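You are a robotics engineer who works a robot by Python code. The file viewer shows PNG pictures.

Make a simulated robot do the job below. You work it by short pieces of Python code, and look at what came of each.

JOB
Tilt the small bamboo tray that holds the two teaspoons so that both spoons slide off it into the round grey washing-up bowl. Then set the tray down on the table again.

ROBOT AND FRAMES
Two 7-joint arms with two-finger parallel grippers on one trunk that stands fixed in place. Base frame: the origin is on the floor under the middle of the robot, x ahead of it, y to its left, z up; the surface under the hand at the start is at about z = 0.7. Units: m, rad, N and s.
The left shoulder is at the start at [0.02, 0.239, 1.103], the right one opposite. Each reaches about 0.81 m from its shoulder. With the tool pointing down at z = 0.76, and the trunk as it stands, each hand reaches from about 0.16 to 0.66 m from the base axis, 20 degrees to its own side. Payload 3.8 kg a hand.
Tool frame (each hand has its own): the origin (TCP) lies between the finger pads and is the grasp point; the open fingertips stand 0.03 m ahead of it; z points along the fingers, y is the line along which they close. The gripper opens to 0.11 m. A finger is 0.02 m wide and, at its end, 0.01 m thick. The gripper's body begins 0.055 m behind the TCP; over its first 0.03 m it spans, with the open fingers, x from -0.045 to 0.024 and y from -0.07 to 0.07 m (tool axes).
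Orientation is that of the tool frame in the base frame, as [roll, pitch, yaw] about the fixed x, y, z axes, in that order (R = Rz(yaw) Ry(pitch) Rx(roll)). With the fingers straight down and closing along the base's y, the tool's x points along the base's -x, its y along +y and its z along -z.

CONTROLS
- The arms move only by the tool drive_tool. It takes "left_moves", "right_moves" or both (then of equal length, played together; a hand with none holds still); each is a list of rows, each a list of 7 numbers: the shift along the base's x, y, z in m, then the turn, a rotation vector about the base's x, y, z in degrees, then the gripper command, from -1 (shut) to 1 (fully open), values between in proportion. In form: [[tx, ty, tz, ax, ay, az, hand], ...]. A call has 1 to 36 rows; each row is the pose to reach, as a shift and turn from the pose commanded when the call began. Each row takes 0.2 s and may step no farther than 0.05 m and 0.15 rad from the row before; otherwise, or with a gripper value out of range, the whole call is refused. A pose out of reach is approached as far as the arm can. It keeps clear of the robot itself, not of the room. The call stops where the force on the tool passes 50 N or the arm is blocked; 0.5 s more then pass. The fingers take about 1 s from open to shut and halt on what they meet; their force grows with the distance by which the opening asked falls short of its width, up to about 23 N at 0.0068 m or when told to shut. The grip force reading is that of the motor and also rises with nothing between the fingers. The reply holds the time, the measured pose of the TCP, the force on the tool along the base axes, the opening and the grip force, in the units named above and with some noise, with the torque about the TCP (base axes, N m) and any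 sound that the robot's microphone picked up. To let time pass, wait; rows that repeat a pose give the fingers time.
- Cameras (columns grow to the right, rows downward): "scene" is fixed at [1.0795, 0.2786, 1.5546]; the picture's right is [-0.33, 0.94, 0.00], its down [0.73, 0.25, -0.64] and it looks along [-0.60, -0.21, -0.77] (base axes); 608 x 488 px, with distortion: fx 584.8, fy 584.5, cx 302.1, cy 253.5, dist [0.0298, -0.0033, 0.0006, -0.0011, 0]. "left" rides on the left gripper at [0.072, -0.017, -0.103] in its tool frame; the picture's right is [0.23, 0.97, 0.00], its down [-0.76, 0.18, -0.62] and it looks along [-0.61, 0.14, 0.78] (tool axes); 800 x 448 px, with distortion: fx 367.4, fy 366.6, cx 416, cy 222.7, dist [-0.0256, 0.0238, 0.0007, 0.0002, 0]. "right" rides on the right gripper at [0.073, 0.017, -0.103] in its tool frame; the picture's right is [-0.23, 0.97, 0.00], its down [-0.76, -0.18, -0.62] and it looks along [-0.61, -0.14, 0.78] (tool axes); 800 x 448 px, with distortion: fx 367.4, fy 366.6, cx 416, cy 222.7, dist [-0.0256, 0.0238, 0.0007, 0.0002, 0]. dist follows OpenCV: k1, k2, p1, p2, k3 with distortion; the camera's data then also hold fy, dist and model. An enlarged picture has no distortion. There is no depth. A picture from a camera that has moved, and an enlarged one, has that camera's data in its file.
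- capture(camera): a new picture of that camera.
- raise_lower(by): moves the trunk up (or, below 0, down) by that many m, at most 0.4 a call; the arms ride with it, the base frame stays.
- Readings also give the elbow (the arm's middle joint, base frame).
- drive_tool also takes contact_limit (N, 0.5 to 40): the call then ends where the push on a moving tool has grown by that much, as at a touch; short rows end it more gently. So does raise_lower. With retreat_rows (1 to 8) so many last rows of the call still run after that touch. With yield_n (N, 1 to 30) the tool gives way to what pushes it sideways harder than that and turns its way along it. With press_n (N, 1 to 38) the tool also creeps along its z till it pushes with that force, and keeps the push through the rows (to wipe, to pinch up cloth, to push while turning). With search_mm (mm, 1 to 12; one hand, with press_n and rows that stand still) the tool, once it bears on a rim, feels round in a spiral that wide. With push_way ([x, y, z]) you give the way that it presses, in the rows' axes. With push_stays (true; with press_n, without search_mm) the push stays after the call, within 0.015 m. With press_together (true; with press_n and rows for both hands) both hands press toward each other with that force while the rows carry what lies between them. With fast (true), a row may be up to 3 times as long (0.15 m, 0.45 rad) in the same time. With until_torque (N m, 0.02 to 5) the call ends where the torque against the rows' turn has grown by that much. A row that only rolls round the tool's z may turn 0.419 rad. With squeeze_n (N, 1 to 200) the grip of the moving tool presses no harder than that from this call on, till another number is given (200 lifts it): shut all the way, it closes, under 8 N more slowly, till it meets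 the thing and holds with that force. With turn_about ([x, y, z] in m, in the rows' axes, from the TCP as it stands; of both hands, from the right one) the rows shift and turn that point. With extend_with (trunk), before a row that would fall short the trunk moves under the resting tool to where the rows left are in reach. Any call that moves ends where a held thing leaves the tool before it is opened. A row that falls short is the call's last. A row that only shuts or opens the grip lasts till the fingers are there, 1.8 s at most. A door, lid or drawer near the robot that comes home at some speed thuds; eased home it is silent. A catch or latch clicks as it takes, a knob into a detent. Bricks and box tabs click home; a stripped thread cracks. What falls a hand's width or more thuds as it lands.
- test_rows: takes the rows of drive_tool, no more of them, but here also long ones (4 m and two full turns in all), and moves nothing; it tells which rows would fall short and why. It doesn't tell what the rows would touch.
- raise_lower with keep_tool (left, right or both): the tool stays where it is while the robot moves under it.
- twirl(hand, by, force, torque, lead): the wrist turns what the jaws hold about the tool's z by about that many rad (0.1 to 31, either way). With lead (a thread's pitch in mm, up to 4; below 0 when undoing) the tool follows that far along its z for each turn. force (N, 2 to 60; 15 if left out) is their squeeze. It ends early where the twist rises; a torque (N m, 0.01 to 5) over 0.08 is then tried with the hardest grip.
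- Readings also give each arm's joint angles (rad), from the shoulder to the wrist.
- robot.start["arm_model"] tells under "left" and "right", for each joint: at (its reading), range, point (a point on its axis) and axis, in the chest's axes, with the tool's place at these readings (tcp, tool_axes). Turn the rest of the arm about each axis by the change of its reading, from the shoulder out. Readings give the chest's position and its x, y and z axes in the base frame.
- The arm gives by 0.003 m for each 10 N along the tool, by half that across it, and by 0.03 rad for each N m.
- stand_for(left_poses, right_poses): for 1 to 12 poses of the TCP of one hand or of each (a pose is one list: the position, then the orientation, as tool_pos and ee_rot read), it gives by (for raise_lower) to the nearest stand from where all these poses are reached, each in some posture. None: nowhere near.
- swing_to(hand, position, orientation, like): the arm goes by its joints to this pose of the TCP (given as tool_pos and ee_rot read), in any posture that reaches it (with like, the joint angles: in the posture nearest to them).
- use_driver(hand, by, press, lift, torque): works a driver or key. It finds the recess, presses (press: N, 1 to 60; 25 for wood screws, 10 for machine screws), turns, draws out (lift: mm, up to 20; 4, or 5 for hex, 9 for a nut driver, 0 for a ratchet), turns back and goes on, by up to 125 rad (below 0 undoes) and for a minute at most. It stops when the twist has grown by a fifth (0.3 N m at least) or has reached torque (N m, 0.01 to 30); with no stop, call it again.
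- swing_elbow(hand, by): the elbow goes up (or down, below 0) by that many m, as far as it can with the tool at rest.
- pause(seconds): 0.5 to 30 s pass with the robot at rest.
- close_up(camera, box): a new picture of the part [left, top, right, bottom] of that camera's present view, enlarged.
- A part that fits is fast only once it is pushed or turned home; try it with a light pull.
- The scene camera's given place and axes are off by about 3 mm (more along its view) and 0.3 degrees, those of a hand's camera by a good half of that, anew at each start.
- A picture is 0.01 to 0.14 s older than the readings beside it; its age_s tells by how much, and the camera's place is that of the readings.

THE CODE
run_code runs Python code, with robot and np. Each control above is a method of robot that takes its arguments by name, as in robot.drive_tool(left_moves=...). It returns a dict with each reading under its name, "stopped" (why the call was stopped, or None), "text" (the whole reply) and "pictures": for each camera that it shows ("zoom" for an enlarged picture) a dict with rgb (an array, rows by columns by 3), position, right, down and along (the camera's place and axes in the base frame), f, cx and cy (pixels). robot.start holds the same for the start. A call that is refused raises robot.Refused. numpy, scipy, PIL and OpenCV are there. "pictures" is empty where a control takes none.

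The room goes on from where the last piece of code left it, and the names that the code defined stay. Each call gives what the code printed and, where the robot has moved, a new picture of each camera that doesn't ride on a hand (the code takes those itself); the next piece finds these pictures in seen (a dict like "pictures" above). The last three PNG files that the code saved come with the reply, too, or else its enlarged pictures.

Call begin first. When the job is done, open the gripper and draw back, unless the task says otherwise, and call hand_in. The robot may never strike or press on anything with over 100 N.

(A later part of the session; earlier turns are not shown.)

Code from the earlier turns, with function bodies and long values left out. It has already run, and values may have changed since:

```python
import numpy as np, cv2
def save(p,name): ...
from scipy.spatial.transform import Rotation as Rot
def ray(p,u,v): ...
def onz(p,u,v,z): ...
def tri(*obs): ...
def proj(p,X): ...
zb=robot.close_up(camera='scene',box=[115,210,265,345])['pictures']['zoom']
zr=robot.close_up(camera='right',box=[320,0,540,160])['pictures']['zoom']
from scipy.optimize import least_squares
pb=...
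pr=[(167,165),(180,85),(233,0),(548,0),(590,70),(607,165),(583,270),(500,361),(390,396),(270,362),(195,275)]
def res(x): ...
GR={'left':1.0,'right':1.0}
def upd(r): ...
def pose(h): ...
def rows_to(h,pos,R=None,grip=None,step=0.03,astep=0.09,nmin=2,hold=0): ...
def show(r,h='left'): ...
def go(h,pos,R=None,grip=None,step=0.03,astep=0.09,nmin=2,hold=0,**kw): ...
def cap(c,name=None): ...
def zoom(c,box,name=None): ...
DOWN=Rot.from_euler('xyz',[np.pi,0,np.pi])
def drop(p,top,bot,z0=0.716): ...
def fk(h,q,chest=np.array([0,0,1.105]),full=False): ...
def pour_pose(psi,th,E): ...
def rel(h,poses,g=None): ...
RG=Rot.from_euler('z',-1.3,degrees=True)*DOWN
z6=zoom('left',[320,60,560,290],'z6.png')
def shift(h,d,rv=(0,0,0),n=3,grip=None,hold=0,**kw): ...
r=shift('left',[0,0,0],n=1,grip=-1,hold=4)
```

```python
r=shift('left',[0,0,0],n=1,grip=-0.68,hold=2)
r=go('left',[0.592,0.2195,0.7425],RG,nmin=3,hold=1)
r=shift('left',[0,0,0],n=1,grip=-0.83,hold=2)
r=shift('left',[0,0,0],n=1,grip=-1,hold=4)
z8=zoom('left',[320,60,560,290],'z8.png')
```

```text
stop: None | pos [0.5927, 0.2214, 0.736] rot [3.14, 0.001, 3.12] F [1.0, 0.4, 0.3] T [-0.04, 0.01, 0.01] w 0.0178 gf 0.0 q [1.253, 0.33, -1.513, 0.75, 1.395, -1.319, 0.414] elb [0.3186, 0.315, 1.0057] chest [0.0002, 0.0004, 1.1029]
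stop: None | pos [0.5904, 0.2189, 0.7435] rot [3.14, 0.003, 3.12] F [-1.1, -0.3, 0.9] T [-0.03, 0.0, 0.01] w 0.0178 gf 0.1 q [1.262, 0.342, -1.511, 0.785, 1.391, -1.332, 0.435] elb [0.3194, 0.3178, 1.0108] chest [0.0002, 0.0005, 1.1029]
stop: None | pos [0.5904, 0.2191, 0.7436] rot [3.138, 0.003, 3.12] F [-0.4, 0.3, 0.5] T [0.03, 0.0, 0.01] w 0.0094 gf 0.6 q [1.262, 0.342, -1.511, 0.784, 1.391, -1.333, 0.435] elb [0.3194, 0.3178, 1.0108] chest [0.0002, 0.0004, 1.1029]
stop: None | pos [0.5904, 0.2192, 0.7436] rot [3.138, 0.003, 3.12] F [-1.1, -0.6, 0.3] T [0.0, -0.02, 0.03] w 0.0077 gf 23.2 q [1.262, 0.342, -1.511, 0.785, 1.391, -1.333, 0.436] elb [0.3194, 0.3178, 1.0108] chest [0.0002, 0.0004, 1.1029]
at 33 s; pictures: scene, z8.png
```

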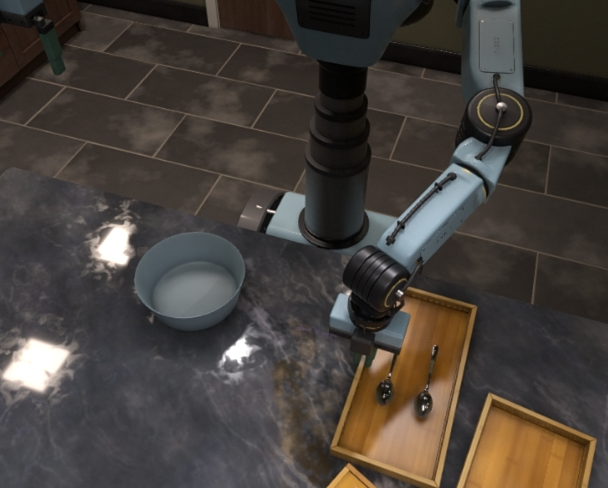

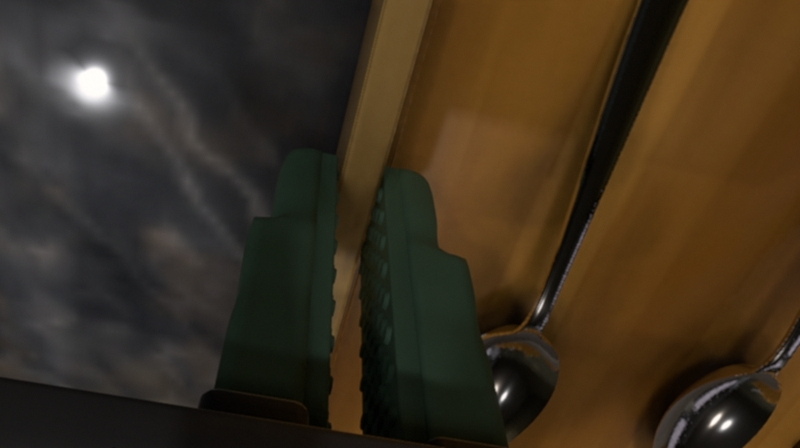

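```python
r=shift('left',[0,0,0],n=1,grip=-0.72,hold=2)
r=go('left',[0.5912,0.2192,0.7420],RG,nmin=3,hold=1)
r=shift('left',[0,0,0],n=1,grip=-0.83,hold=2)
r=shift('left',[0,0,0],n=1,grip=-1,hold=4)
PG,RG2=pose('left')
l9=cap('left','l9.png')
```

```text
stop: None | pos [0.5904, 0.2191, 0.7436] rot [3.138, 0.003, 3.12] F [-0.5, 0.2, 0.6] T [-0.02, -0.01, 0.02] w 0.0156 gf 0.0 q [1.262, 0.342, -1.511, 0.785, 1.391, -1.333, 0.436] elb [0.3194, 0.3178, 1.0108] chest [0.0002, 0.0004, 1.1029]
stop: None | pos [0.5908, 0.2189, 0.7407] rot [-3.138, 0.0, 3.117] F [0.2, -0.2, 0.0] T [0.02, 0.0, 0.01] w 0.0155 gf 0.0 q [1.257, 0.333, -1.506, 0.766, 1.396, -1.33, 0.417] elb [0.3197, 0.3161, 1.0091] chest [0.0002, 0.0003, 1.1029]
stop: None | pos [0.5907, 0.2192, 0.7412] rot [-3.14, -0.002, 3.117] F [-0.3, 0.2, -0.4] T [0.03, 0.01, 0.04] w 0.0109 gf 3.6 q [1.258, 0.335, -1.506, 0.768, 1.395, -1.332, 0.421] elb [0.3197, 0.3161, 1.0091] chest [0.0002, 0.0005, 1.1029]
stop: None | pos [0.5907, 0.2191, 0.7412] rot [-3.141, -0.002, 3.118] F [-0.3, -0.9, 0.5] T [0.1, 0.02, 0.03] w 0.0106 gf 19.9 q [1.258, 0.333, -1.508, 0.768, 1.393, -1.333, 0.424] elb [0.3225, 0.3186, 1.0067] chest [0.0002, 0.0004, 1.1029]
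at 37 s; pictures: scene, l9.png
```

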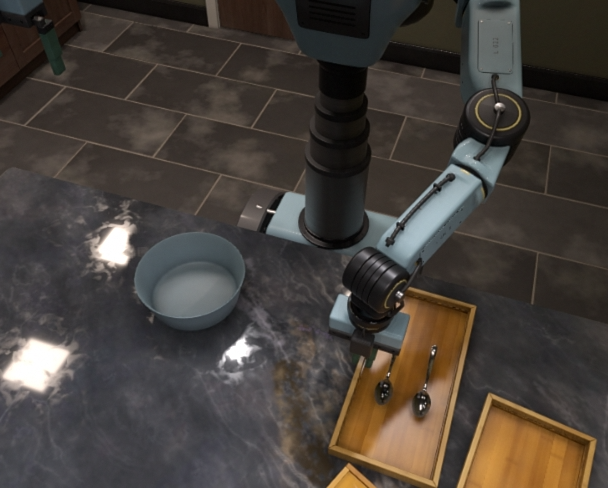

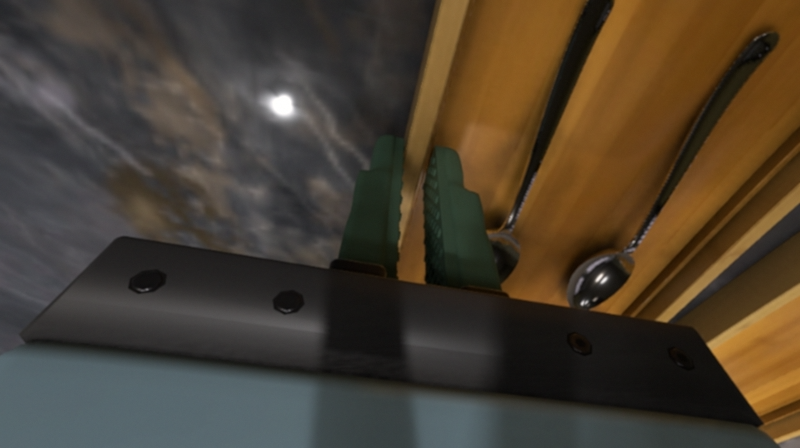

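```python
r=shift('left',[0,0,0],n=1,grip=-0.72,hold=2)
r=go('left',[0.5912,0.2185,0.7425],RG,nmin=3,hold=1)
r=shift('left',[0,0,0],n=1,grip=-0.83,hold=2)
r=shift('left',[0,0,0],n=1,grip=-1,hold=4)
PG,RG2=pose('left')
```

```text
stop: None | pos [0.5906, 0.2193, 0.7411] rot [-3.136, 0.003, 3.12] F [0.7, 0.6, -0.5] T [0.0, 0.02, 0.03] w 0.016 gf 0.0 q [1.257, 0.34, -1.504, 0.775, 1.396, -1.328, 0.424] elb [0.3186, 0.3197, 1.0053] chest [0.0002, 0.0004, 1.1029]
stop: None | pos [0.5926, 0.2169, 0.7422] rot [3.141, 0.0, 3.119] F [0.2, 0.1, 1.2] T [-0.02, 0.0, -0.03] w 0.016 gf 0.2 q [1.26, 0.332, -1.508, 0.768, 1.393, -1.335, 0.426] elb [0.3209, 0.3134, 1.0102] chest [0.0002, 0.0004, 1.1029]
stop: None | pos [0.5926, 0.2168, 0.7423] rot [3.139, 0.0, 3.119] F [1.0, 0.0, 0.3] T [0.01, 0.01, -0.01] w 0.0093 gf 0.1 q [1.26, 0.332, -1.508, 0.768, 1.393, -1.335, 0.426] elb [0.3209, 0.3134, 1.0102] chest [0.0002, 0.0004, 1.1029]
stop: None | pos [0.5926, 0.2167, 0.7423] rot [3.141, 0.0, 3.119] F [-0.5, -0.5, -1.1] T [0.03, 0.02, -0.03] w 0.0076 gf 23.4 q [1.26, 0.332, -1.508, 0.768, 1.393, -1.335, 0.426] elb [0.3209, 0.3134, 1.0102] chest [0.0002, 0.0004, 1.1029]
at 42 s; pictures: scene
```

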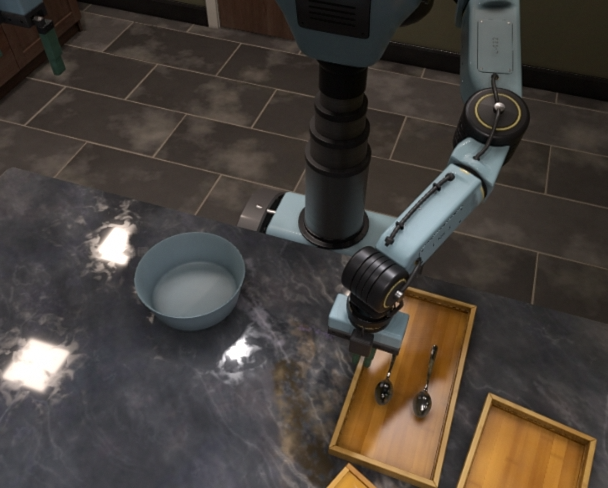

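```python
r=upd(robot.pause(seconds=1));show(r);F0=r
la=cap('left','la.png')
r=shift('left',[0,0,0.015],n=8,hold=1)
r=upd(robot.pause(seconds=1));show(r)
lb=cap('left','lb.png')
zs=zoom('scene',[310,260,608,488],'zs.png')
```

```text
stop: None | pos [0.5926, 0.2167, 0.7423] rot [3.141, 0.0, 3.119] F [0.6, -0.3, 0.3] T [-0.07, 0.02, -0.02] w 0.0076 gf 23.1 q [1.26, 0.332, -1.508, 0.768, 1.393, -1.335, 0.426] elb [0.3209, 0.3134, 1.0102] chest [0.0002, 0.0004, 1.1029]
stop: None | pos [0.5923, 0.2177, 0.7578] rot [3.139, -0.005, 3.122] F [0.0, 0.6, -2.0] T [-0.23, -0.01, -0.04] w 0.0076 gf 22.8 q [1.283, 0.346, -1.499, 0.796, 1.395, -1.37, 0.438] elb [0.3222, 0.3168, 1.015] chest [0.0004, 0.0006, 1.1029]
stop: None | pos [0.5922, 0.2176, 0.7573] rot [3.139, -0.008, 3.117] F [-0.7, 0.1, -2.7] T [-0.24, -0.03, 0.0] w 0.0076 gf 22.8 q [1.281, 0.346, -1.499, 0.796, 1.395, -1.37, 0.436] elb [0.319, 0.3192, 1.0163] chest [0.0004, 0.0005, 1.1029]
at 46 s; pictures: scene, la.png, lb.png, zs.png
```

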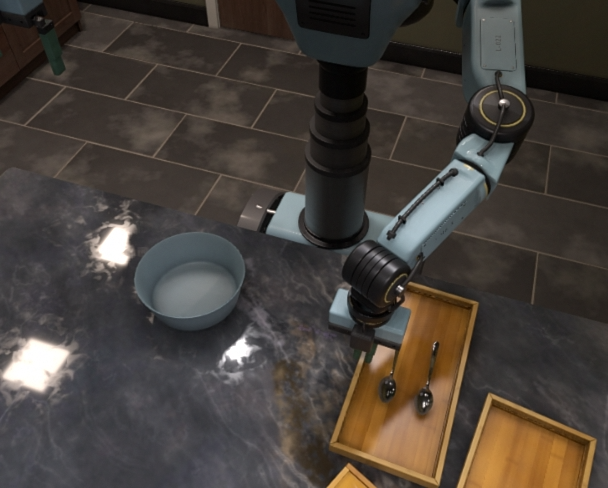

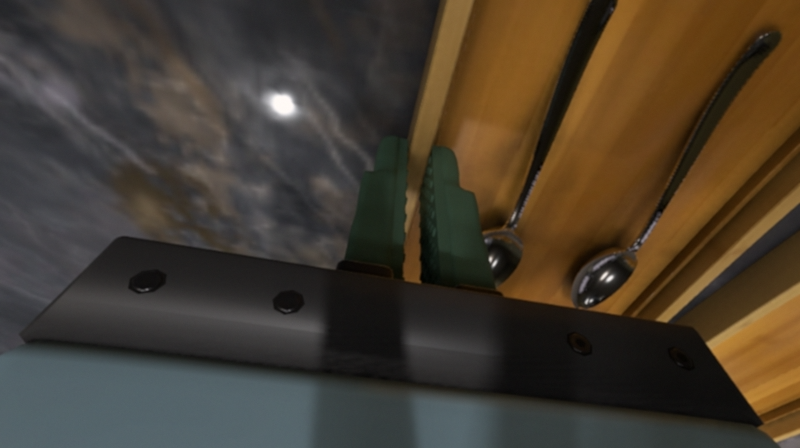

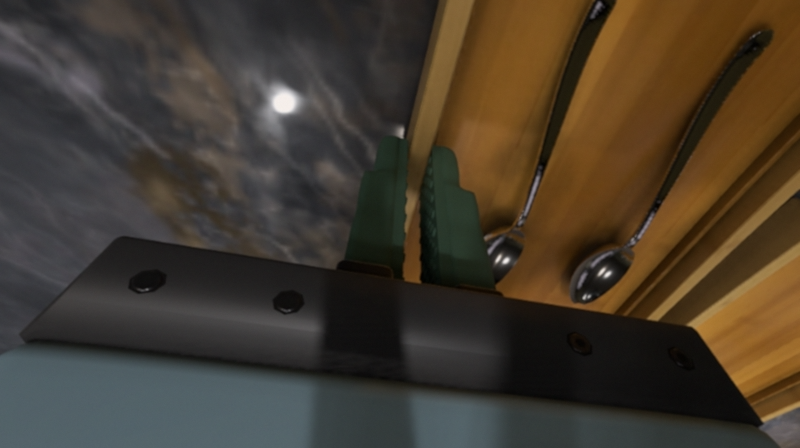

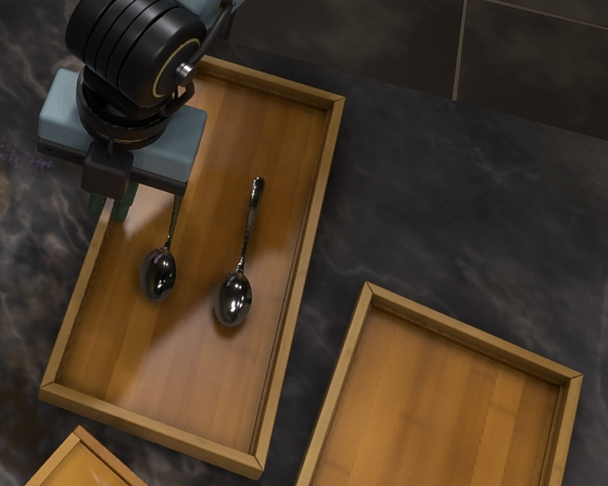

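```python
r=upd(robot.pause(seconds=6));show(r)
lc=cap('left','lc.png')
def flow(a,b,pts):
    ga=cv2.cvtColor(a['rgb'],cv2.COLOR_RGB2GRAY);gb=cv2.cvtColor(b['rgb'],cv2.COLOR_RGB2GRAY)
    p=np.array(pts,np.float32)[:,None]
    q,st,e=cv2.calcOpticalFlowPyrLK(ga,gb,p,None,winSize=(31,31))
    return (q-p)[:,0]
pts=[(765,40),(600,280),(720,225),(770,170),(450,30)]
print(flow(la,lb,pts));print(flow(lb,lc,pts))
```

```text
stop: None | pos [0.5922, 0.2176, 0.7573] rot [3.139, -0.008, 3.117] F [-0.1, 0.5, -2.1] T [-0.27, 0.0, -0.04] w 0.0076 gf 23.1 q [1.281, 0.346, -1.499, 0.796, 1.395, -1.37, 0.436] elb [0.319, 0.3192, 1.0163] chest [0.0004, 0.0005, 1.1029]
[[ -7.4461  -1.9734]
 [ -2.2811  -4.1368]
 [ -6.9644  -4.4392]
 [-14.563    1.8697]
 [  0.4859  -0.7705]]
[[-0.4057 -0.219 ]
 [-0.1207 -0.3417]
 [ 0.3046 -1.1518]
 [-2.0851  1.1646]
 [ 0.2191 -0.7354]]
at 52 s; pictures: scene, lc.png
```

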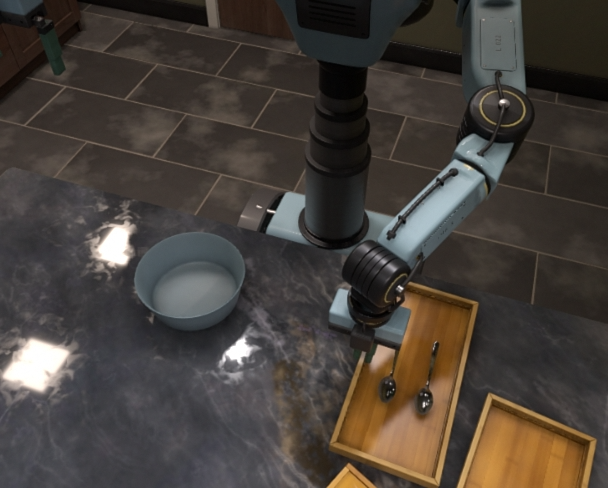

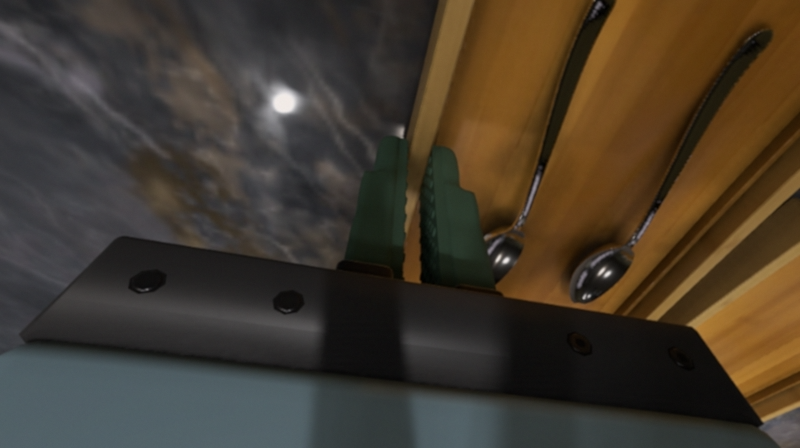

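```python
EDGE_T=np.array([0,0.150,0.023])
def path(h,poses,hold=0,**kw):
    rows=rel(h,poses);rows+=[rows[-1]]*hold
    r=upd(robot.drive_tool(**{h+'_moves':rows},**kw));show(r,h)
    if 'sound' in r['text'] or 'heard' in r['text'] or 'microphone' in r['text']: print(r['text'])
    return r
def seg(a,b,n,ease=True):
    a=np.array(a,float);b=np.array(b,float);out=[]
    for i in range(1,n+1):
        t=i/n;s=t*t*(3-2*t) if ease else t
        c=a+(b-a)*s;out.append(pour_pose(c[0],c[1],c[2:]))
    return out
p,R=pose('left');print(p+R.apply(EDGE_T))
r=go('left',[0.575,0.205,0.775],RG,step=0.005)
p,R=pose('left');E=p+R.apply(EDGE_T)
A=[0,0,0.54,0.27,0.752]
r=path('left',seg([-1.3,0,*E],A,16))
B=[0,14,0.54,0.27,0.745]
r=path('left',seg(A,B,16),hold=2)
ld=cap('left','ld.png')
```

```text
[0.5957 0.3676 0.7347]
stop: None | pos [0.5755, 0.2044, 0.7759] rot [-3.141, 0.0, 3.118] F [0.0, 0.0, -3.2] T [-0.26, 0.04, 0.0] w 0.0076 gf 22.9 q [1.295, 0.417, -1.494, 0.997, 1.379, -1.403, 0.562] elb [0.3159, 0.3446, 1.0185] chest [0.0004, 0.0005, 1.1029]
stop: None | pos [0.5402, 0.1197, 0.7746] rot [-3.138, 0.001, 3.136] F [-0.5, 0.9, -3.1] T [-0.27, 0.0, 0.02] w 0.0076 gf 23.2 q [1.29, 0.342, -1.524, 1.168, 1.347, -1.421, 0.829] elb [0.3201, 0.3175, 1.0156] chest [0.0015, 0.0002, 1.1006]
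stop: None | pos [0.5392, 0.1318, 0.8018] rot [-2.903, 0.0, -3.14] F [-0.5, -0.3, -2.8] T [-0.24, 0.0, -0.02] w 0.0076 gf 22.9 q [1.255, 0.482, -1.391, 1.269, 1.47, -1.351, 0.749] elb [0.3035, 0.3615, 1.0121] chest [0.0015, 0.0002, 1.1006]
at 61 s; pictures: scene, ld.png
```

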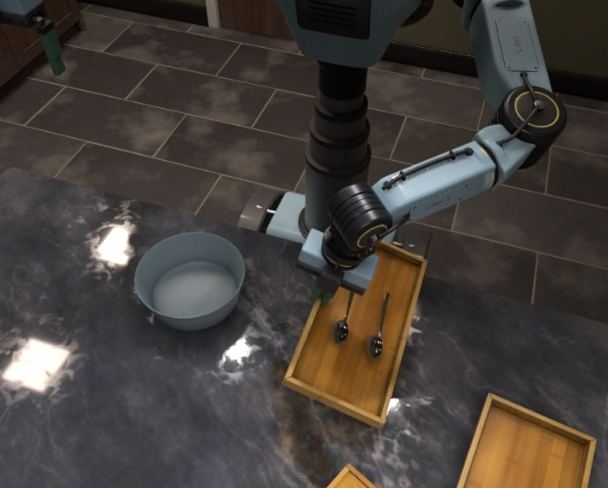

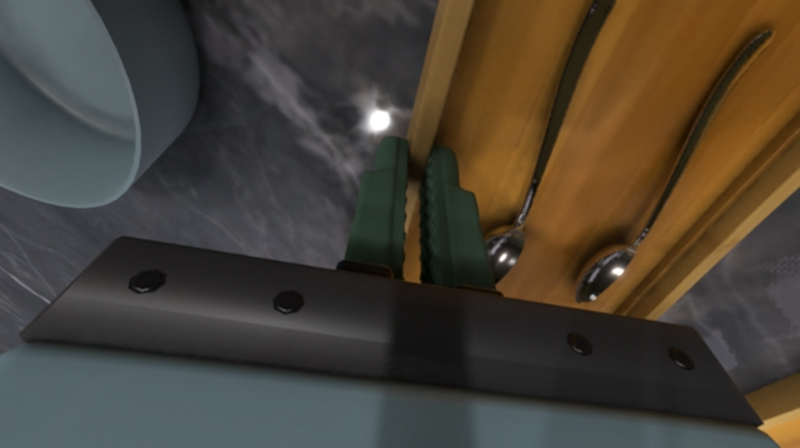

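```python
C=[0,24,0.54,0.27,0.745]
r=path('left',seg(B,C,34,ease=False),hold=2)
le=cap('left','le.png')
```

```text
stop: None | pos [0.5415, 0.1416, 0.8285] rot [-2.719, 0.002, -3.14] F [0.4, -0.1, -2.8] T [-0.18, 0.03, 0.0] w 0.0076 gf 23.0 q [1.22, 0.564, -1.292, 1.297, 1.595, -1.304, 0.648] elb [0.2938, 0.3851, 1.0091] chest [0.0006, 0.0012, 1.1033]
at 68 s; pictures: scene, le.png
```

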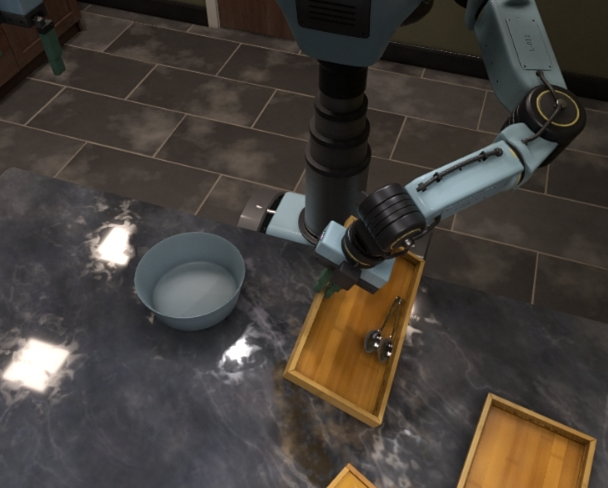

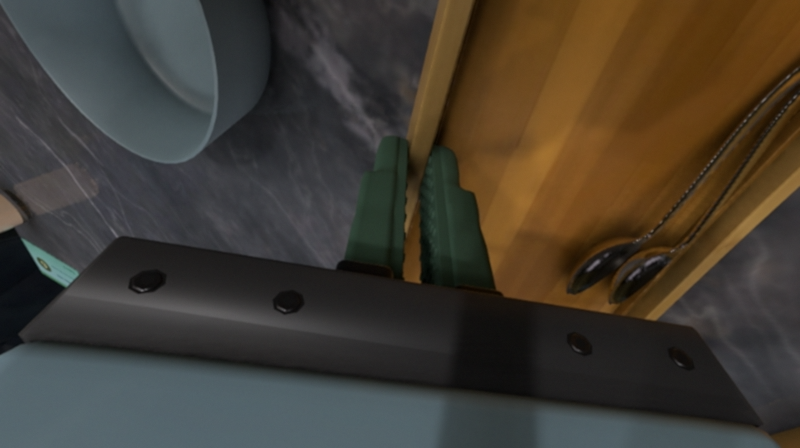

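```python
pd_=[(98,0),(122,62),(138,130),(135,180),(110,203),(80,208),(30,199)]
pe_=[(208,0),(216,60),(216,115),(207,145),(175,163),(130,153),(70,100),(25,42)]
def res(x,sets):
    r=[]
    for p,pts in sets:
        for u,v in pts:
            q=onz(p,u,v,x[2]); r.append(np.hypot(q[0]-x[0],q[1]-x[1])-x[3])
    return r
s=least_squares(res,[.5,-.1,.78,.1],args=(((ld,pd_),(le,pe_),(zr,pr)),));print(s.x,np.abs(s.fun).max())
s=least_squares(res,[.5,-.1,.78,.1],args=(((ld,pd_),(le,pe_),(zr,pr),(zb,pb)),));print(s.x,np.abs(s.fun).max())
zg=zoom('scene',[340,275,440,375],'zg.png')
def intool(p,u,v,zt):
    P,R=pose('left');o,d=ray(p,u,v);o=R.inv().apply(o-P);d=R.inv().apply(d)
    return o+d*(zt-o[2])/d[2]
for uv in[(570,292),(612,302),(799,66)]:print(intool(le,*uv,0.033))
for uv in[(665,320),(799,190),(635,318),(799,158)]:print('rim',intool(le,*uv,0.023))
Sx=seen['scene']
for uv in[(399,298),(366,353),(384,361)]:print('scene',intool(Sx,*uv,0.033))
for uv in[(425,261),(380,422),(285,374)]:print('corner',intool(Sx,*uv,0.026))
```

```text
[ 0.5559 -0.1023  0.7713  0.0945] 0.004829661157479195
[ 0.56   -0.1037  0.7688  0.0936] 0.005649467583131257
[-0.0637  0.1052  0.033 ]
[-0.0662  0.1336  0.033 ]
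[0.0664 0.1251 0.033 ]
rim [-0.0636  0.161   0.023 ]
rim [0.0265 0.1576 0.023 ]
rim [-0.0658  0.1432  0.023 ]
rim [0.0388 0.1447 0.023 ]
scene [0.06  0.127 0.033]
scene [-0.0675  0.1004  0.033 ]
scene [-0.0643  0.1325  0.033 ]
corner [0.1575 0.1516 0.026 ]
corner [-0.1631  0.1498  0.026 ]
corner [-0.1681 -0.0078  0.026 ]
at 68 s; pictures: zg.png
```

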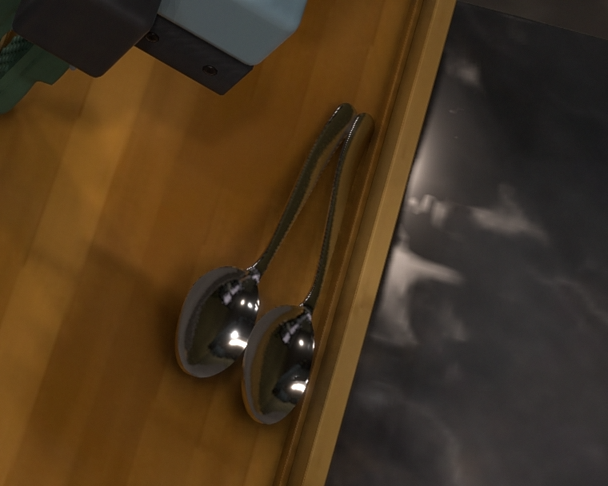

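```python
BOWL=np.array([0.558,-0.103,0.771])
def cfg(psi,th,off,extra=0):
    u=Rot.from_euler('z',psi,degrees=True).apply([0,1,0]);t=np.radians(th)
    E=BOWL+off*u;E[2]+=0.011+extra+0.008*np.sin(t)+max(0.021*np.cos(t),0)
    return [psi,th,*E]
for psi in(30,40,50):
  for th0,off0 in((32,0.04),(36,0.025),(40,0.015)):
    cs=[[0,30,0.54,0.27,0.81],[psi/2,th0,0.53,0.12,0.815],cfg(psi,th0,off0,0.005),cfg(psi,45,0.005),cfg(psi,52,-0.008)]+[cfg(psi,th,-0.012) for th in range(60,131,10)]
    ps=[pour_pose(c[0],c[1],c[2:]) for c in cs]
    print(psi,th0,robot.test_rows(left_moves=rel('left',ps))['text'])
RV=Rot.from_euler('z',60,degrees=True)*Rot.from_euler('y',-35,degrees=True)*DOWN
print(RV.apply([0,0,1]),robot.test_rows(right_moves=rows_to('right',[0.34,-0.39,0.90],RV))['text'])
```

```text
30 32 every row is in reach
30 36 every row is in reach
30 40 every row is in reach
40 32 every row is in reach
40 36 every row is in reach
40 40 every row is in reach
50 32 every row is in reach
50 36 every row is in reach
50 40 every row is in reach
[ 0.2868  0.4967 -0.8192] right hand would fall short: row 9, 10, 11, 12, 13, 14, 15, 16, 17, 18, 19, 20 (row 9: joint 7 at its end (1 is at the shoulder); short by 0.008 m and 0.052 rad; another posture of the arm reaches the last pose; with extend_with the robot looks for a place from which the rows are in reach)
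at 68 s; pictures: scene
```

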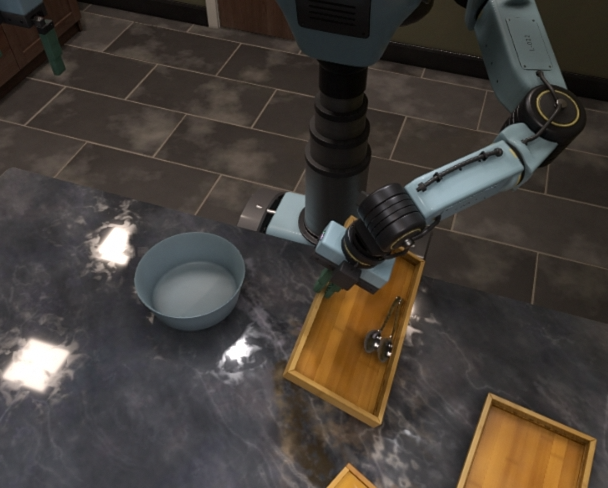

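```python
RV=Rot.from_euler('x',22,degrees=True)*Rot.from_euler('y',-15,degrees=True)*DOWN
t=robot.test_rows(right_moves=rows_to('right',[0.38,-0.40,0.98],RV))['text'];print(t)
if t.startswith('every'): r=go('right',[0.38,-0.40,0.98],RV)
D=[0,28,0.535,0.25,0.815]
r=path('left',seg(C,D,14))
E1=[25,30,0.52,0.06,0.817]
r=path('left',seg(D,E1,26),hold=1)
lf=cap('left','lf.png');rf=cap('right','rf.png')
```

```text
every row is in reach
stop: None | pos [0.3824, -0.4018, 0.9777] rot [2.74, 0.244, 3.042] F [-0.4, 0.6, -0.1] T [0.0, -0.02, 0.01] w 0.1099 gf 0.1 q [1.737, 1.569, -1.59, 1.976, -1.269, 1.306, -2.698] elb [0.0505, -0.5587, 1.1081] chest [0.0007, 0.0013, 1.1033]
stop: None | pos [0.5368, 0.1291, 0.9051] rot [-2.653, -0.004, -3.139] F [-0.5, -0.1, -3.9] T [-0.22, 0.01, 0.0] w 0.0076 gf 22.6 q [1.319, 0.588, -1.241, 1.375, 1.689, -1.382, 0.731] elb [0.2987, 0.3976, 1.0394] chest [0.0008, -0.0001, 1.1008]
stop: None | pos [0.5692, -0.0475, 0.9126] rot [-2.615, 0.002, -2.711] F [0.7, 0.6, -2.3] T [-0.12, -0.08, 0.02] w 0.0076 gf 23.4 q [1.381, 0.175, -1.325, 1.183, 1.407, -1.175, 1.388] elb [0.3368, 0.2667, 1.0482] chest [0.0004, -0.0004, 1.1035]
at 79 s; pictures: scene, lf.png, rf.png
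```

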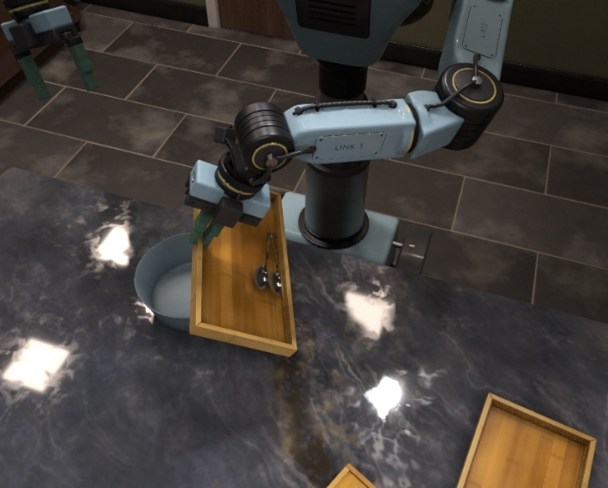

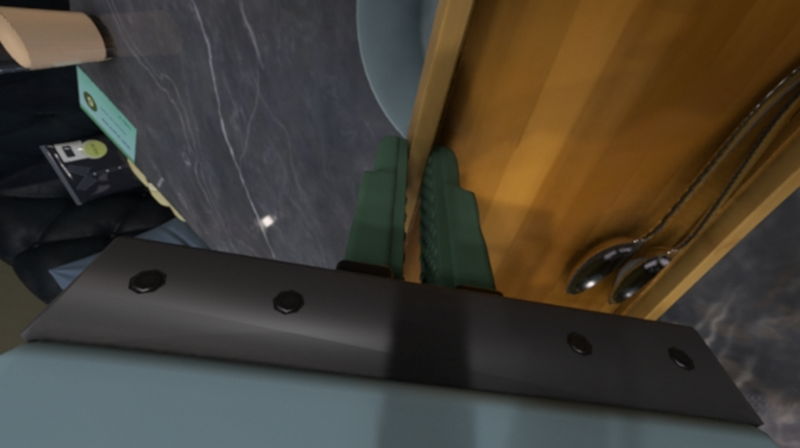

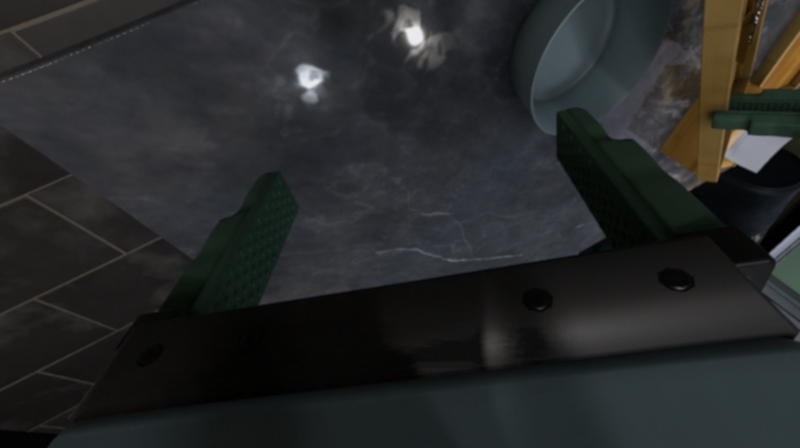

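```python
F1=cfg(40,34,0.035,0.005);F2=cfg(40,46,0.0,0.002)
ps=seg(E1,F1,22)
print(robot.test_rows(left_moves=rel('left',ps))['text'])
r=path('left',ps)
r=path('left',seg(F1,F2,20),hold=1)
lg=cap('left','lg.png');rg=cap('right','rg.png')
```

```text
every row is in reach
stop: None | pos [0.6073, -0.1623, 0.9128] rot [-2.551, -0.003, -2.442] F [0.8, 0.0, -3.1] T [-0.13, -0.12, -0.02] w 0.0076 gf 22.9 q [1.426, -0.279, -1.314, 0.586, 1.269, -1.025, 1.536] elb [0.3197, 0.1207, 1.0651] chest [0.0004, -0.0005, 1.1035]
stop: None | pos [0.6143, -0.1692, 0.9268] rot [-2.344, -0.001, -2.439] F [0.5, -1.1, -3.0] T [-0.04, -0.08, 0.0] w 0.0076 gf 22.9 q [1.377, -0.159, -1.337, 0.82, 1.176, -0.834, 1.677] elb [0.3292, 0.1608, 1.0526] chest [0.0004, 0.0003, 1.1051]
at 88 s; pictures: scene, lg.png, rg.png
```

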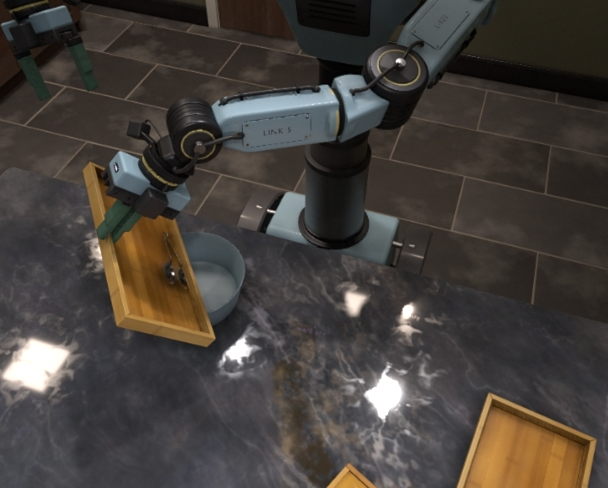

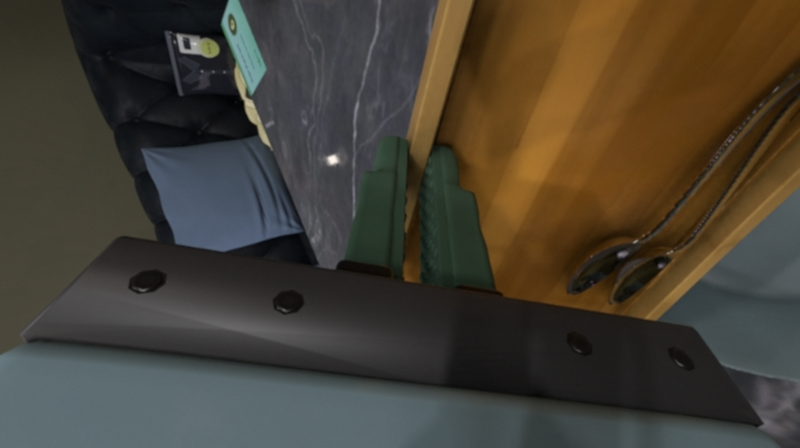

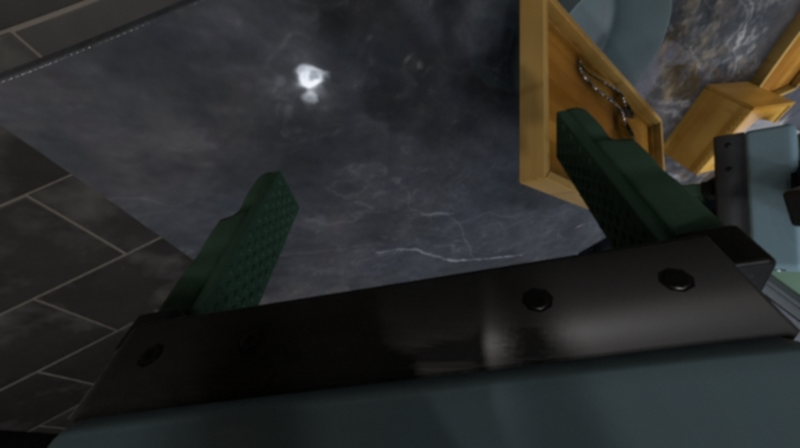

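```python
def pour(a,b,n,off0,off1,psi=40,ex=0):
    ps=[]
    for i in range(1,n+1):
        t=i/n;c=cfg(psi,a+(b-a)*t,off0+(off1-off0)*min(1,2*t),ex);ps.append(pour_pose(c[0],c[1],c[2:]))
    return ps
r=path('left',pour(46,70,32,0,-0.018),hold=2)
print(r['text'][-300:])
lh=cap('left','lh.png');zh=zoom('scene',[100,200,280,360],'zh.png')
```

```text
stop: None | pos [0.589, -0.1399, 0.9468] rot [-1.914, 0.0, -2.441] F [-0.7, -0.3, -3.8] T [0.03, -0.02, -0.01] w 0.0076 gf 22.7 q [1.175, 0.134, -1.285, 1.347, 0.634, -0.531, 2.101] elb [0.3241, 0.2542, 0.984] chest [0.0005, -0.0002, 1.1044]
8, 1.976, -1.272, 1.306, -2.695]
right_elbow: [0.0497, -0.5621, 1.109]
left joints allow a turn about the tool's z of: [6.283, -1.745]
trunk travel left (down, up): [-0.199, 0.371]
chest position: [0.0005, -0.0002, 1.1044]
chest axes: [[1.0, 0.0, -0.0003], [0.0, 1.0, 0.0001], [0.0003, -0.0001, 1.0]]
at 95 s; pictures: scene, lh.png, zh.png
```

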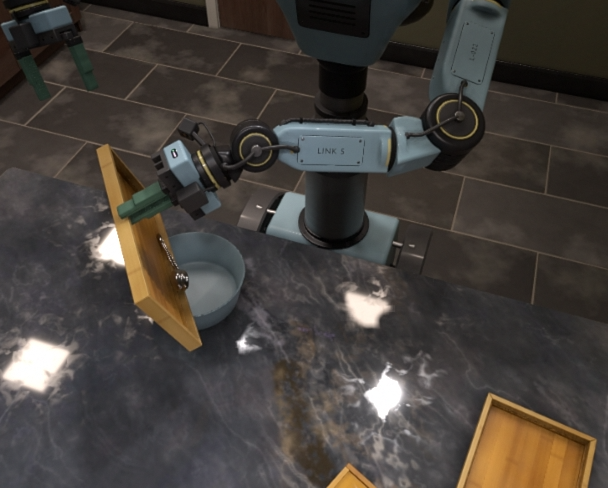

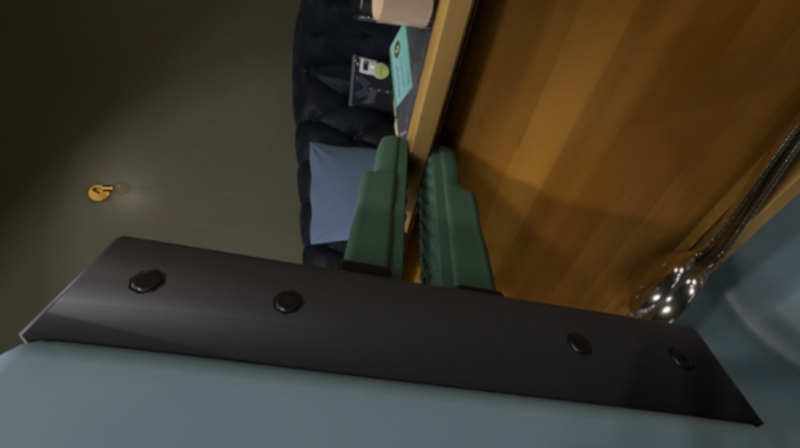

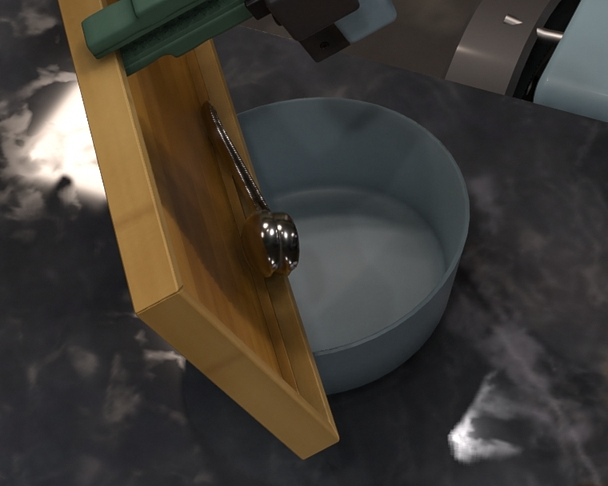

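```python
print(intool(zh,211,103,0.028),intool(zh,275,277,0.022))
ps=pour(70,95,33,-0.018,-0.016)
t=robot.test_rows(left_moves=rel('left',ps))['text'];print(t)
r=path('left',ps,hold=3)
print([l for l in r['text'].split('\n') if not l.startswith(('left','right','chest','trunk'))])
li=cap('left','li.png');zi=zoom('scene',[100,200,280,360],'zi.png')
```

```text
[0.05   0.1213 0.028 ] [-0.0813  0.12    0.022 ]
every row is in reach
stop: None | pos [0.5447, -0.0882, 0.9365] rot [-1.482, 0.006, -2.444] F [0.7, -0.3, -2.9] T [0.11, 0.08, -0.04] w 0.0076 gf 23.1 q [0.703, 0.229, -0.956, 1.581, 0.159, -0.178, 2.094] elb [0.2387, 0.289, 0.8714] chest [0.0005, -0.0001, 1.1044]
['clock: 102.2']
at 102 s; pictures: scene, li.png, zi.png
```

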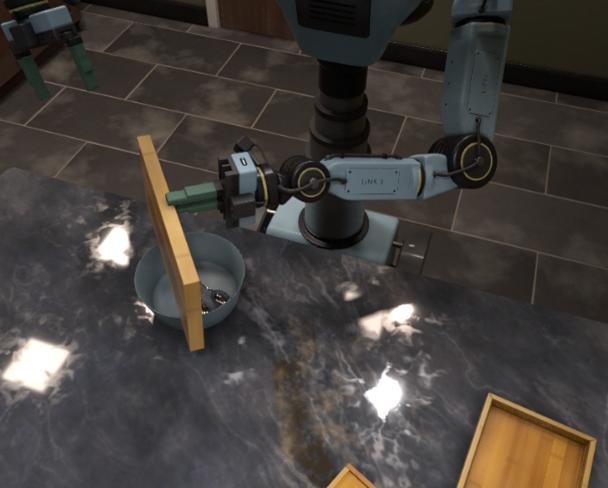

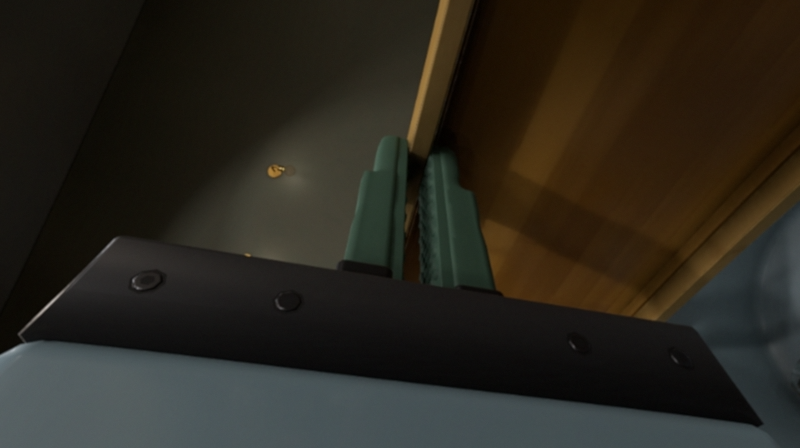

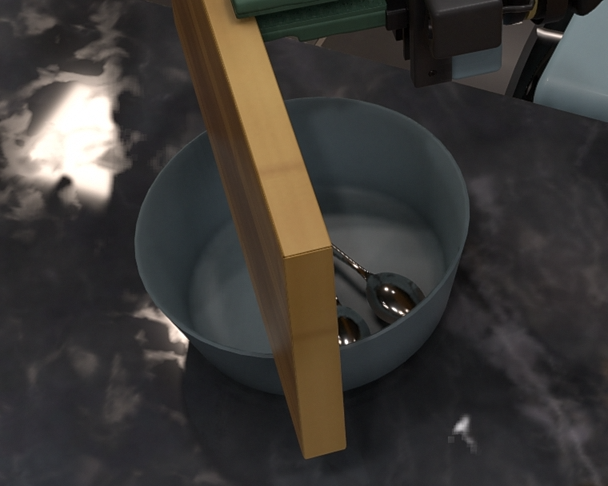

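```python
G0=cfg(40,95,-0.016);G1=cfg(40,55,0.02,0.025);G2=[20,35,0.53,0.09,0.83];G3=[0,8,0.55,0.32,0.80]
ps=seg(G0,G1,22)
print(robot.test_rows(left_moves=rel('left',ps))['text'])
r=path('left',ps)
ps=seg(G1,G2,20);print(robot.test_rows(left_moves=rel('left',ps))['text'])
r=path('left',ps)
ps=seg(G2,G3,24);print(robot.test_rows(left_moves=rel('left',ps))['text'])
r=path('left',ps,hold=1)
lj=cap('left','lj.png');zj=zoom('scene',[115,210,265,345],'zj.png')
```

```text
every row is in reach
stop: None | pos [0.5888, -0.1394, 0.9608] rot [-2.181, -0.002, -2.443] F [0.0, -0.5, -2.3] T [-0.03, -0.02, 0.02] w 0.0076 gf 23.1 q [1.36, 0.084, -1.353, 1.262, 0.993, -0.775, 1.957] elb [0.3378, 0.2364, 1.0425] chest [0.0005, -0.0001, 1.1046]
every row is in reach
stop: None | pos [0.5675, -0.0125, 0.9363] rot [-2.532, 0.001, -2.788] F [-0.4, 0.3, -2.5] T [-0.1, -0.01, 0.01] w 0.0076 gf 22.8 q [1.401, 0.314, -1.318, 1.292, 1.531, -1.131, 1.271] elb [0.3316, 0.3116, 1.0583] chest [0.0008, 0.0015, 1.1012]
every row is in reach
stop: None | pos [0.5504, 0.1747, 0.8441] rot [-3.002, -0.003, 3.136] F [0.4, 0.2, -2.3] T [-0.23, -0.01, 0.0] w 0.0076 gf 23.0 q [1.393, 0.531, -1.478, 1.262, 1.532, -1.436, 0.71] elb [0.3087, 0.3794, 1.0511] chest [0.0, 0.0004, 1.0997]
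at 116 s; pictures: scene, lj.png, zj.png
```

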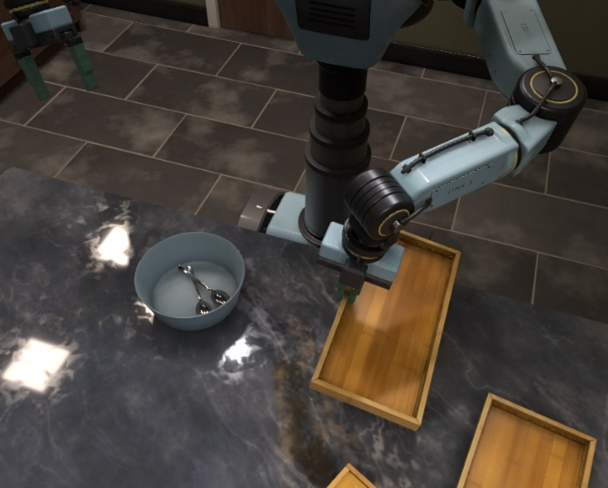

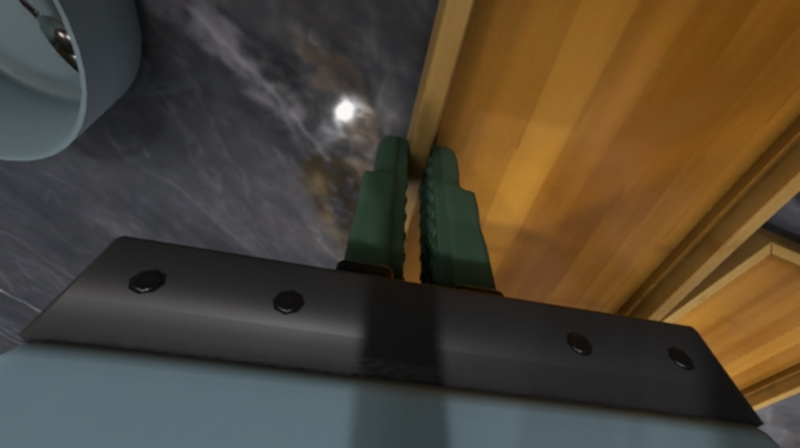

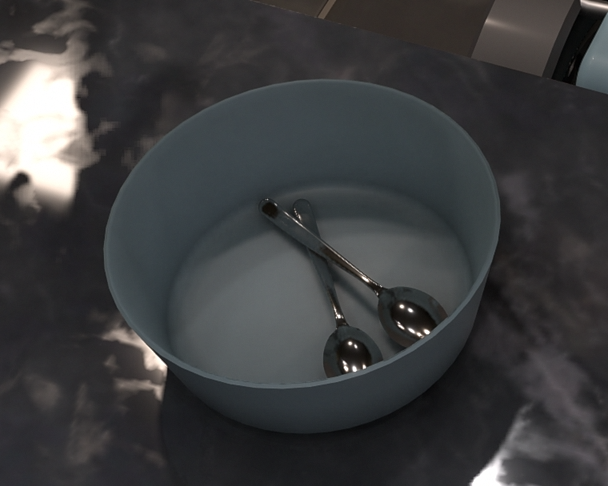

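```python
r=go('left',[0.586,0.215,0.765],RG,step=0.008,hold=1)
r=go('left',[0.586,0.215,0.7415],RG,step=0.0015,contact_limit=4)
r=upd(robot.pause(seconds=0.8));show(r)
lk=cap('left','lk.png')
```

```text
stop: None | pos [0.5846, 0.2134, 0.7652] rot [3.138, -0.004, 3.126] F [0.2, 0.4, -3.2] T [-0.19, 0.02, -0.01] w 0.0076 gf 23.0 q [1.321, 0.387, -1.567, 0.899, 1.443, -1.361, 0.51] elb [0.3197, 0.3346, 1.0202] chest [0.0001, 0.0002, 1.0994]
stop: stopped in row 23 (left hand): the force on the tool changed by as much as was asked; the commanded pose now lies on the row's line, as far along as the tool got | pos [0.586, 0.2162, 0.7439] rot [3.136, 0.003, 3.116] F [-0.3, 0.1, -1.3] T [-0.06, 0.15, -0.01] w 0.0076 gf 22.8 q [1.285, 0.368, -1.564, 0.852, 1.424, -1.321, 0.476] elb [0.318, 0.3279, 1.0092] chest [-0.0001, 0.0003, 1.0993]
stop: None | pos [0.586, 0.2163, 0.744] rot [3.138, 0.003, 3.116] F [-0.1, -0.5, -1.0] T [-0.01, -0.13, 0.06] w 0.0076 gf 23.4 q [1.285, 0.37, -1.564, 0.852, 1.424, -1.321, 0.476] elb [0.3205, 0.3241, 1.0118] chest [-0.0001, 0.0004, 1.0994]
at 126 s; pictures: scene, lk.png
```

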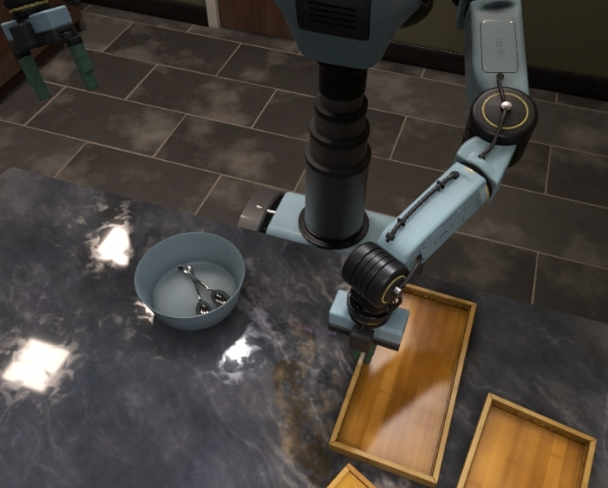

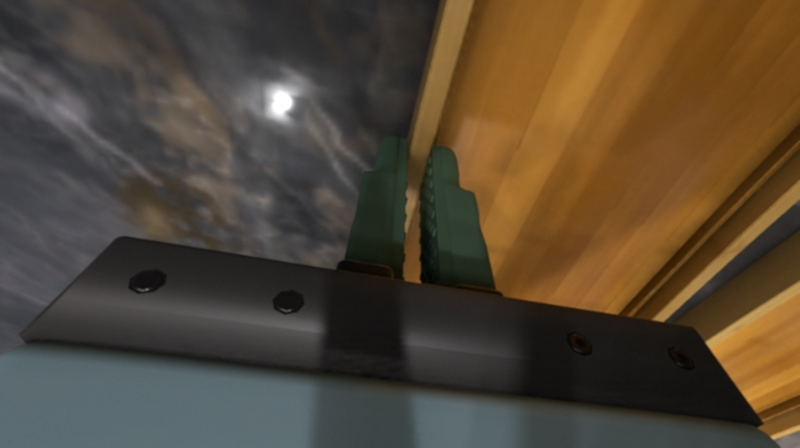

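```python
r=shift('left',[0,0,-0.0015],n=3,hold=1,contact_limit=6)
r=shift('left',[0,0,0],n=1,grip=-0.8,hold=2)
r=shift('left',[0,0,0],n=1,grip=-0.5,hold=2)
p,R=pose('left')
r=go('left',p+[0,0,0.07],R,step=0.015)
r=go('left',[0.44,0.33,1.03],DOWN,grip=1.0)
r=upd(robot.pause(seconds=1))
lz=cap('left','lz.png')
zt=zoom('scene',[310,260,608,488],'zt.png');zb2=zoom('scene',[115,210,265,345],'zb2.png')
```

```text
stop: None | pos [0.586, 0.2164, 0.7437] rot [-3.141, 0.006, 3.117] F [0.0, -0.1, 2.1] T [0.05, 0.07, 0.0] w 0.0076 gf 23.0 q [1.281, 0.372, -1.56, 0.853, 1.426, -1.318, 0.473] elb [0.3194, 0.328, 1.0096] chest [-0.0003, 0.0003, 1.0994]
stop: None | pos [0.5857, 0.2165, 0.744] rot [-3.139, 0.006, 3.117] F [-0.5, -0.3, 0.1] T [0.03, 0.02, -0.02] w 0.0109 gf 0.0 q [1.281, 0.375, -1.559, 0.857, 1.426, -1.318, 0.473] elb [0.3167, 0.3316, 1.0082] chest [-0.0002, 0.0003, 1.0994]
stop: None | pos [0.5857, 0.2165, 0.744] rot [-3.139, 0.006, 3.117] F [-0.2, -1.0, -0.1] T [0.0, 0.0, 0.03] w 0.0276 gf 0.0 q [1.281, 0.375, -1.559, 0.857, 1.426, -1.318, 0.473] elb [0.3167, 0.3316, 1.0082] chest [-0.0002, 0.0003, 1.0994]
stop: None | pos [0.5856, 0.2155, 0.8114] rot [-3.139, 0.006, 3.117] F [-0.8, 0.0, -0.1] T [0.01, 0.04, 0.01] w 0.0276 gf 0.1 q [1.375, 0.436, -1.515, 0.993, 1.436, -1.445, 0.532] elb [0.3194, 0.3473, 1.0414] chest [-0.0002, 0.0003, 1.0994]
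stop: None | pos [0.4404, 0.3304, 1.0308] rot [3.141, 0.002, 3.132] F [-0.8, 0.1, 0.5] T [-0.03, 0.04, 0.04] w 0.1097 gf 0.0 q [1.714, 1.023, -1.379, 1.728, 1.698, -1.868, 0.724] elb [0.2102, 0.5018, 1.1297] chest [-0.001, -0.0006, 1.0978]
at 136 s; pictures: scene, lz.png, zt.png, zb2.png
```

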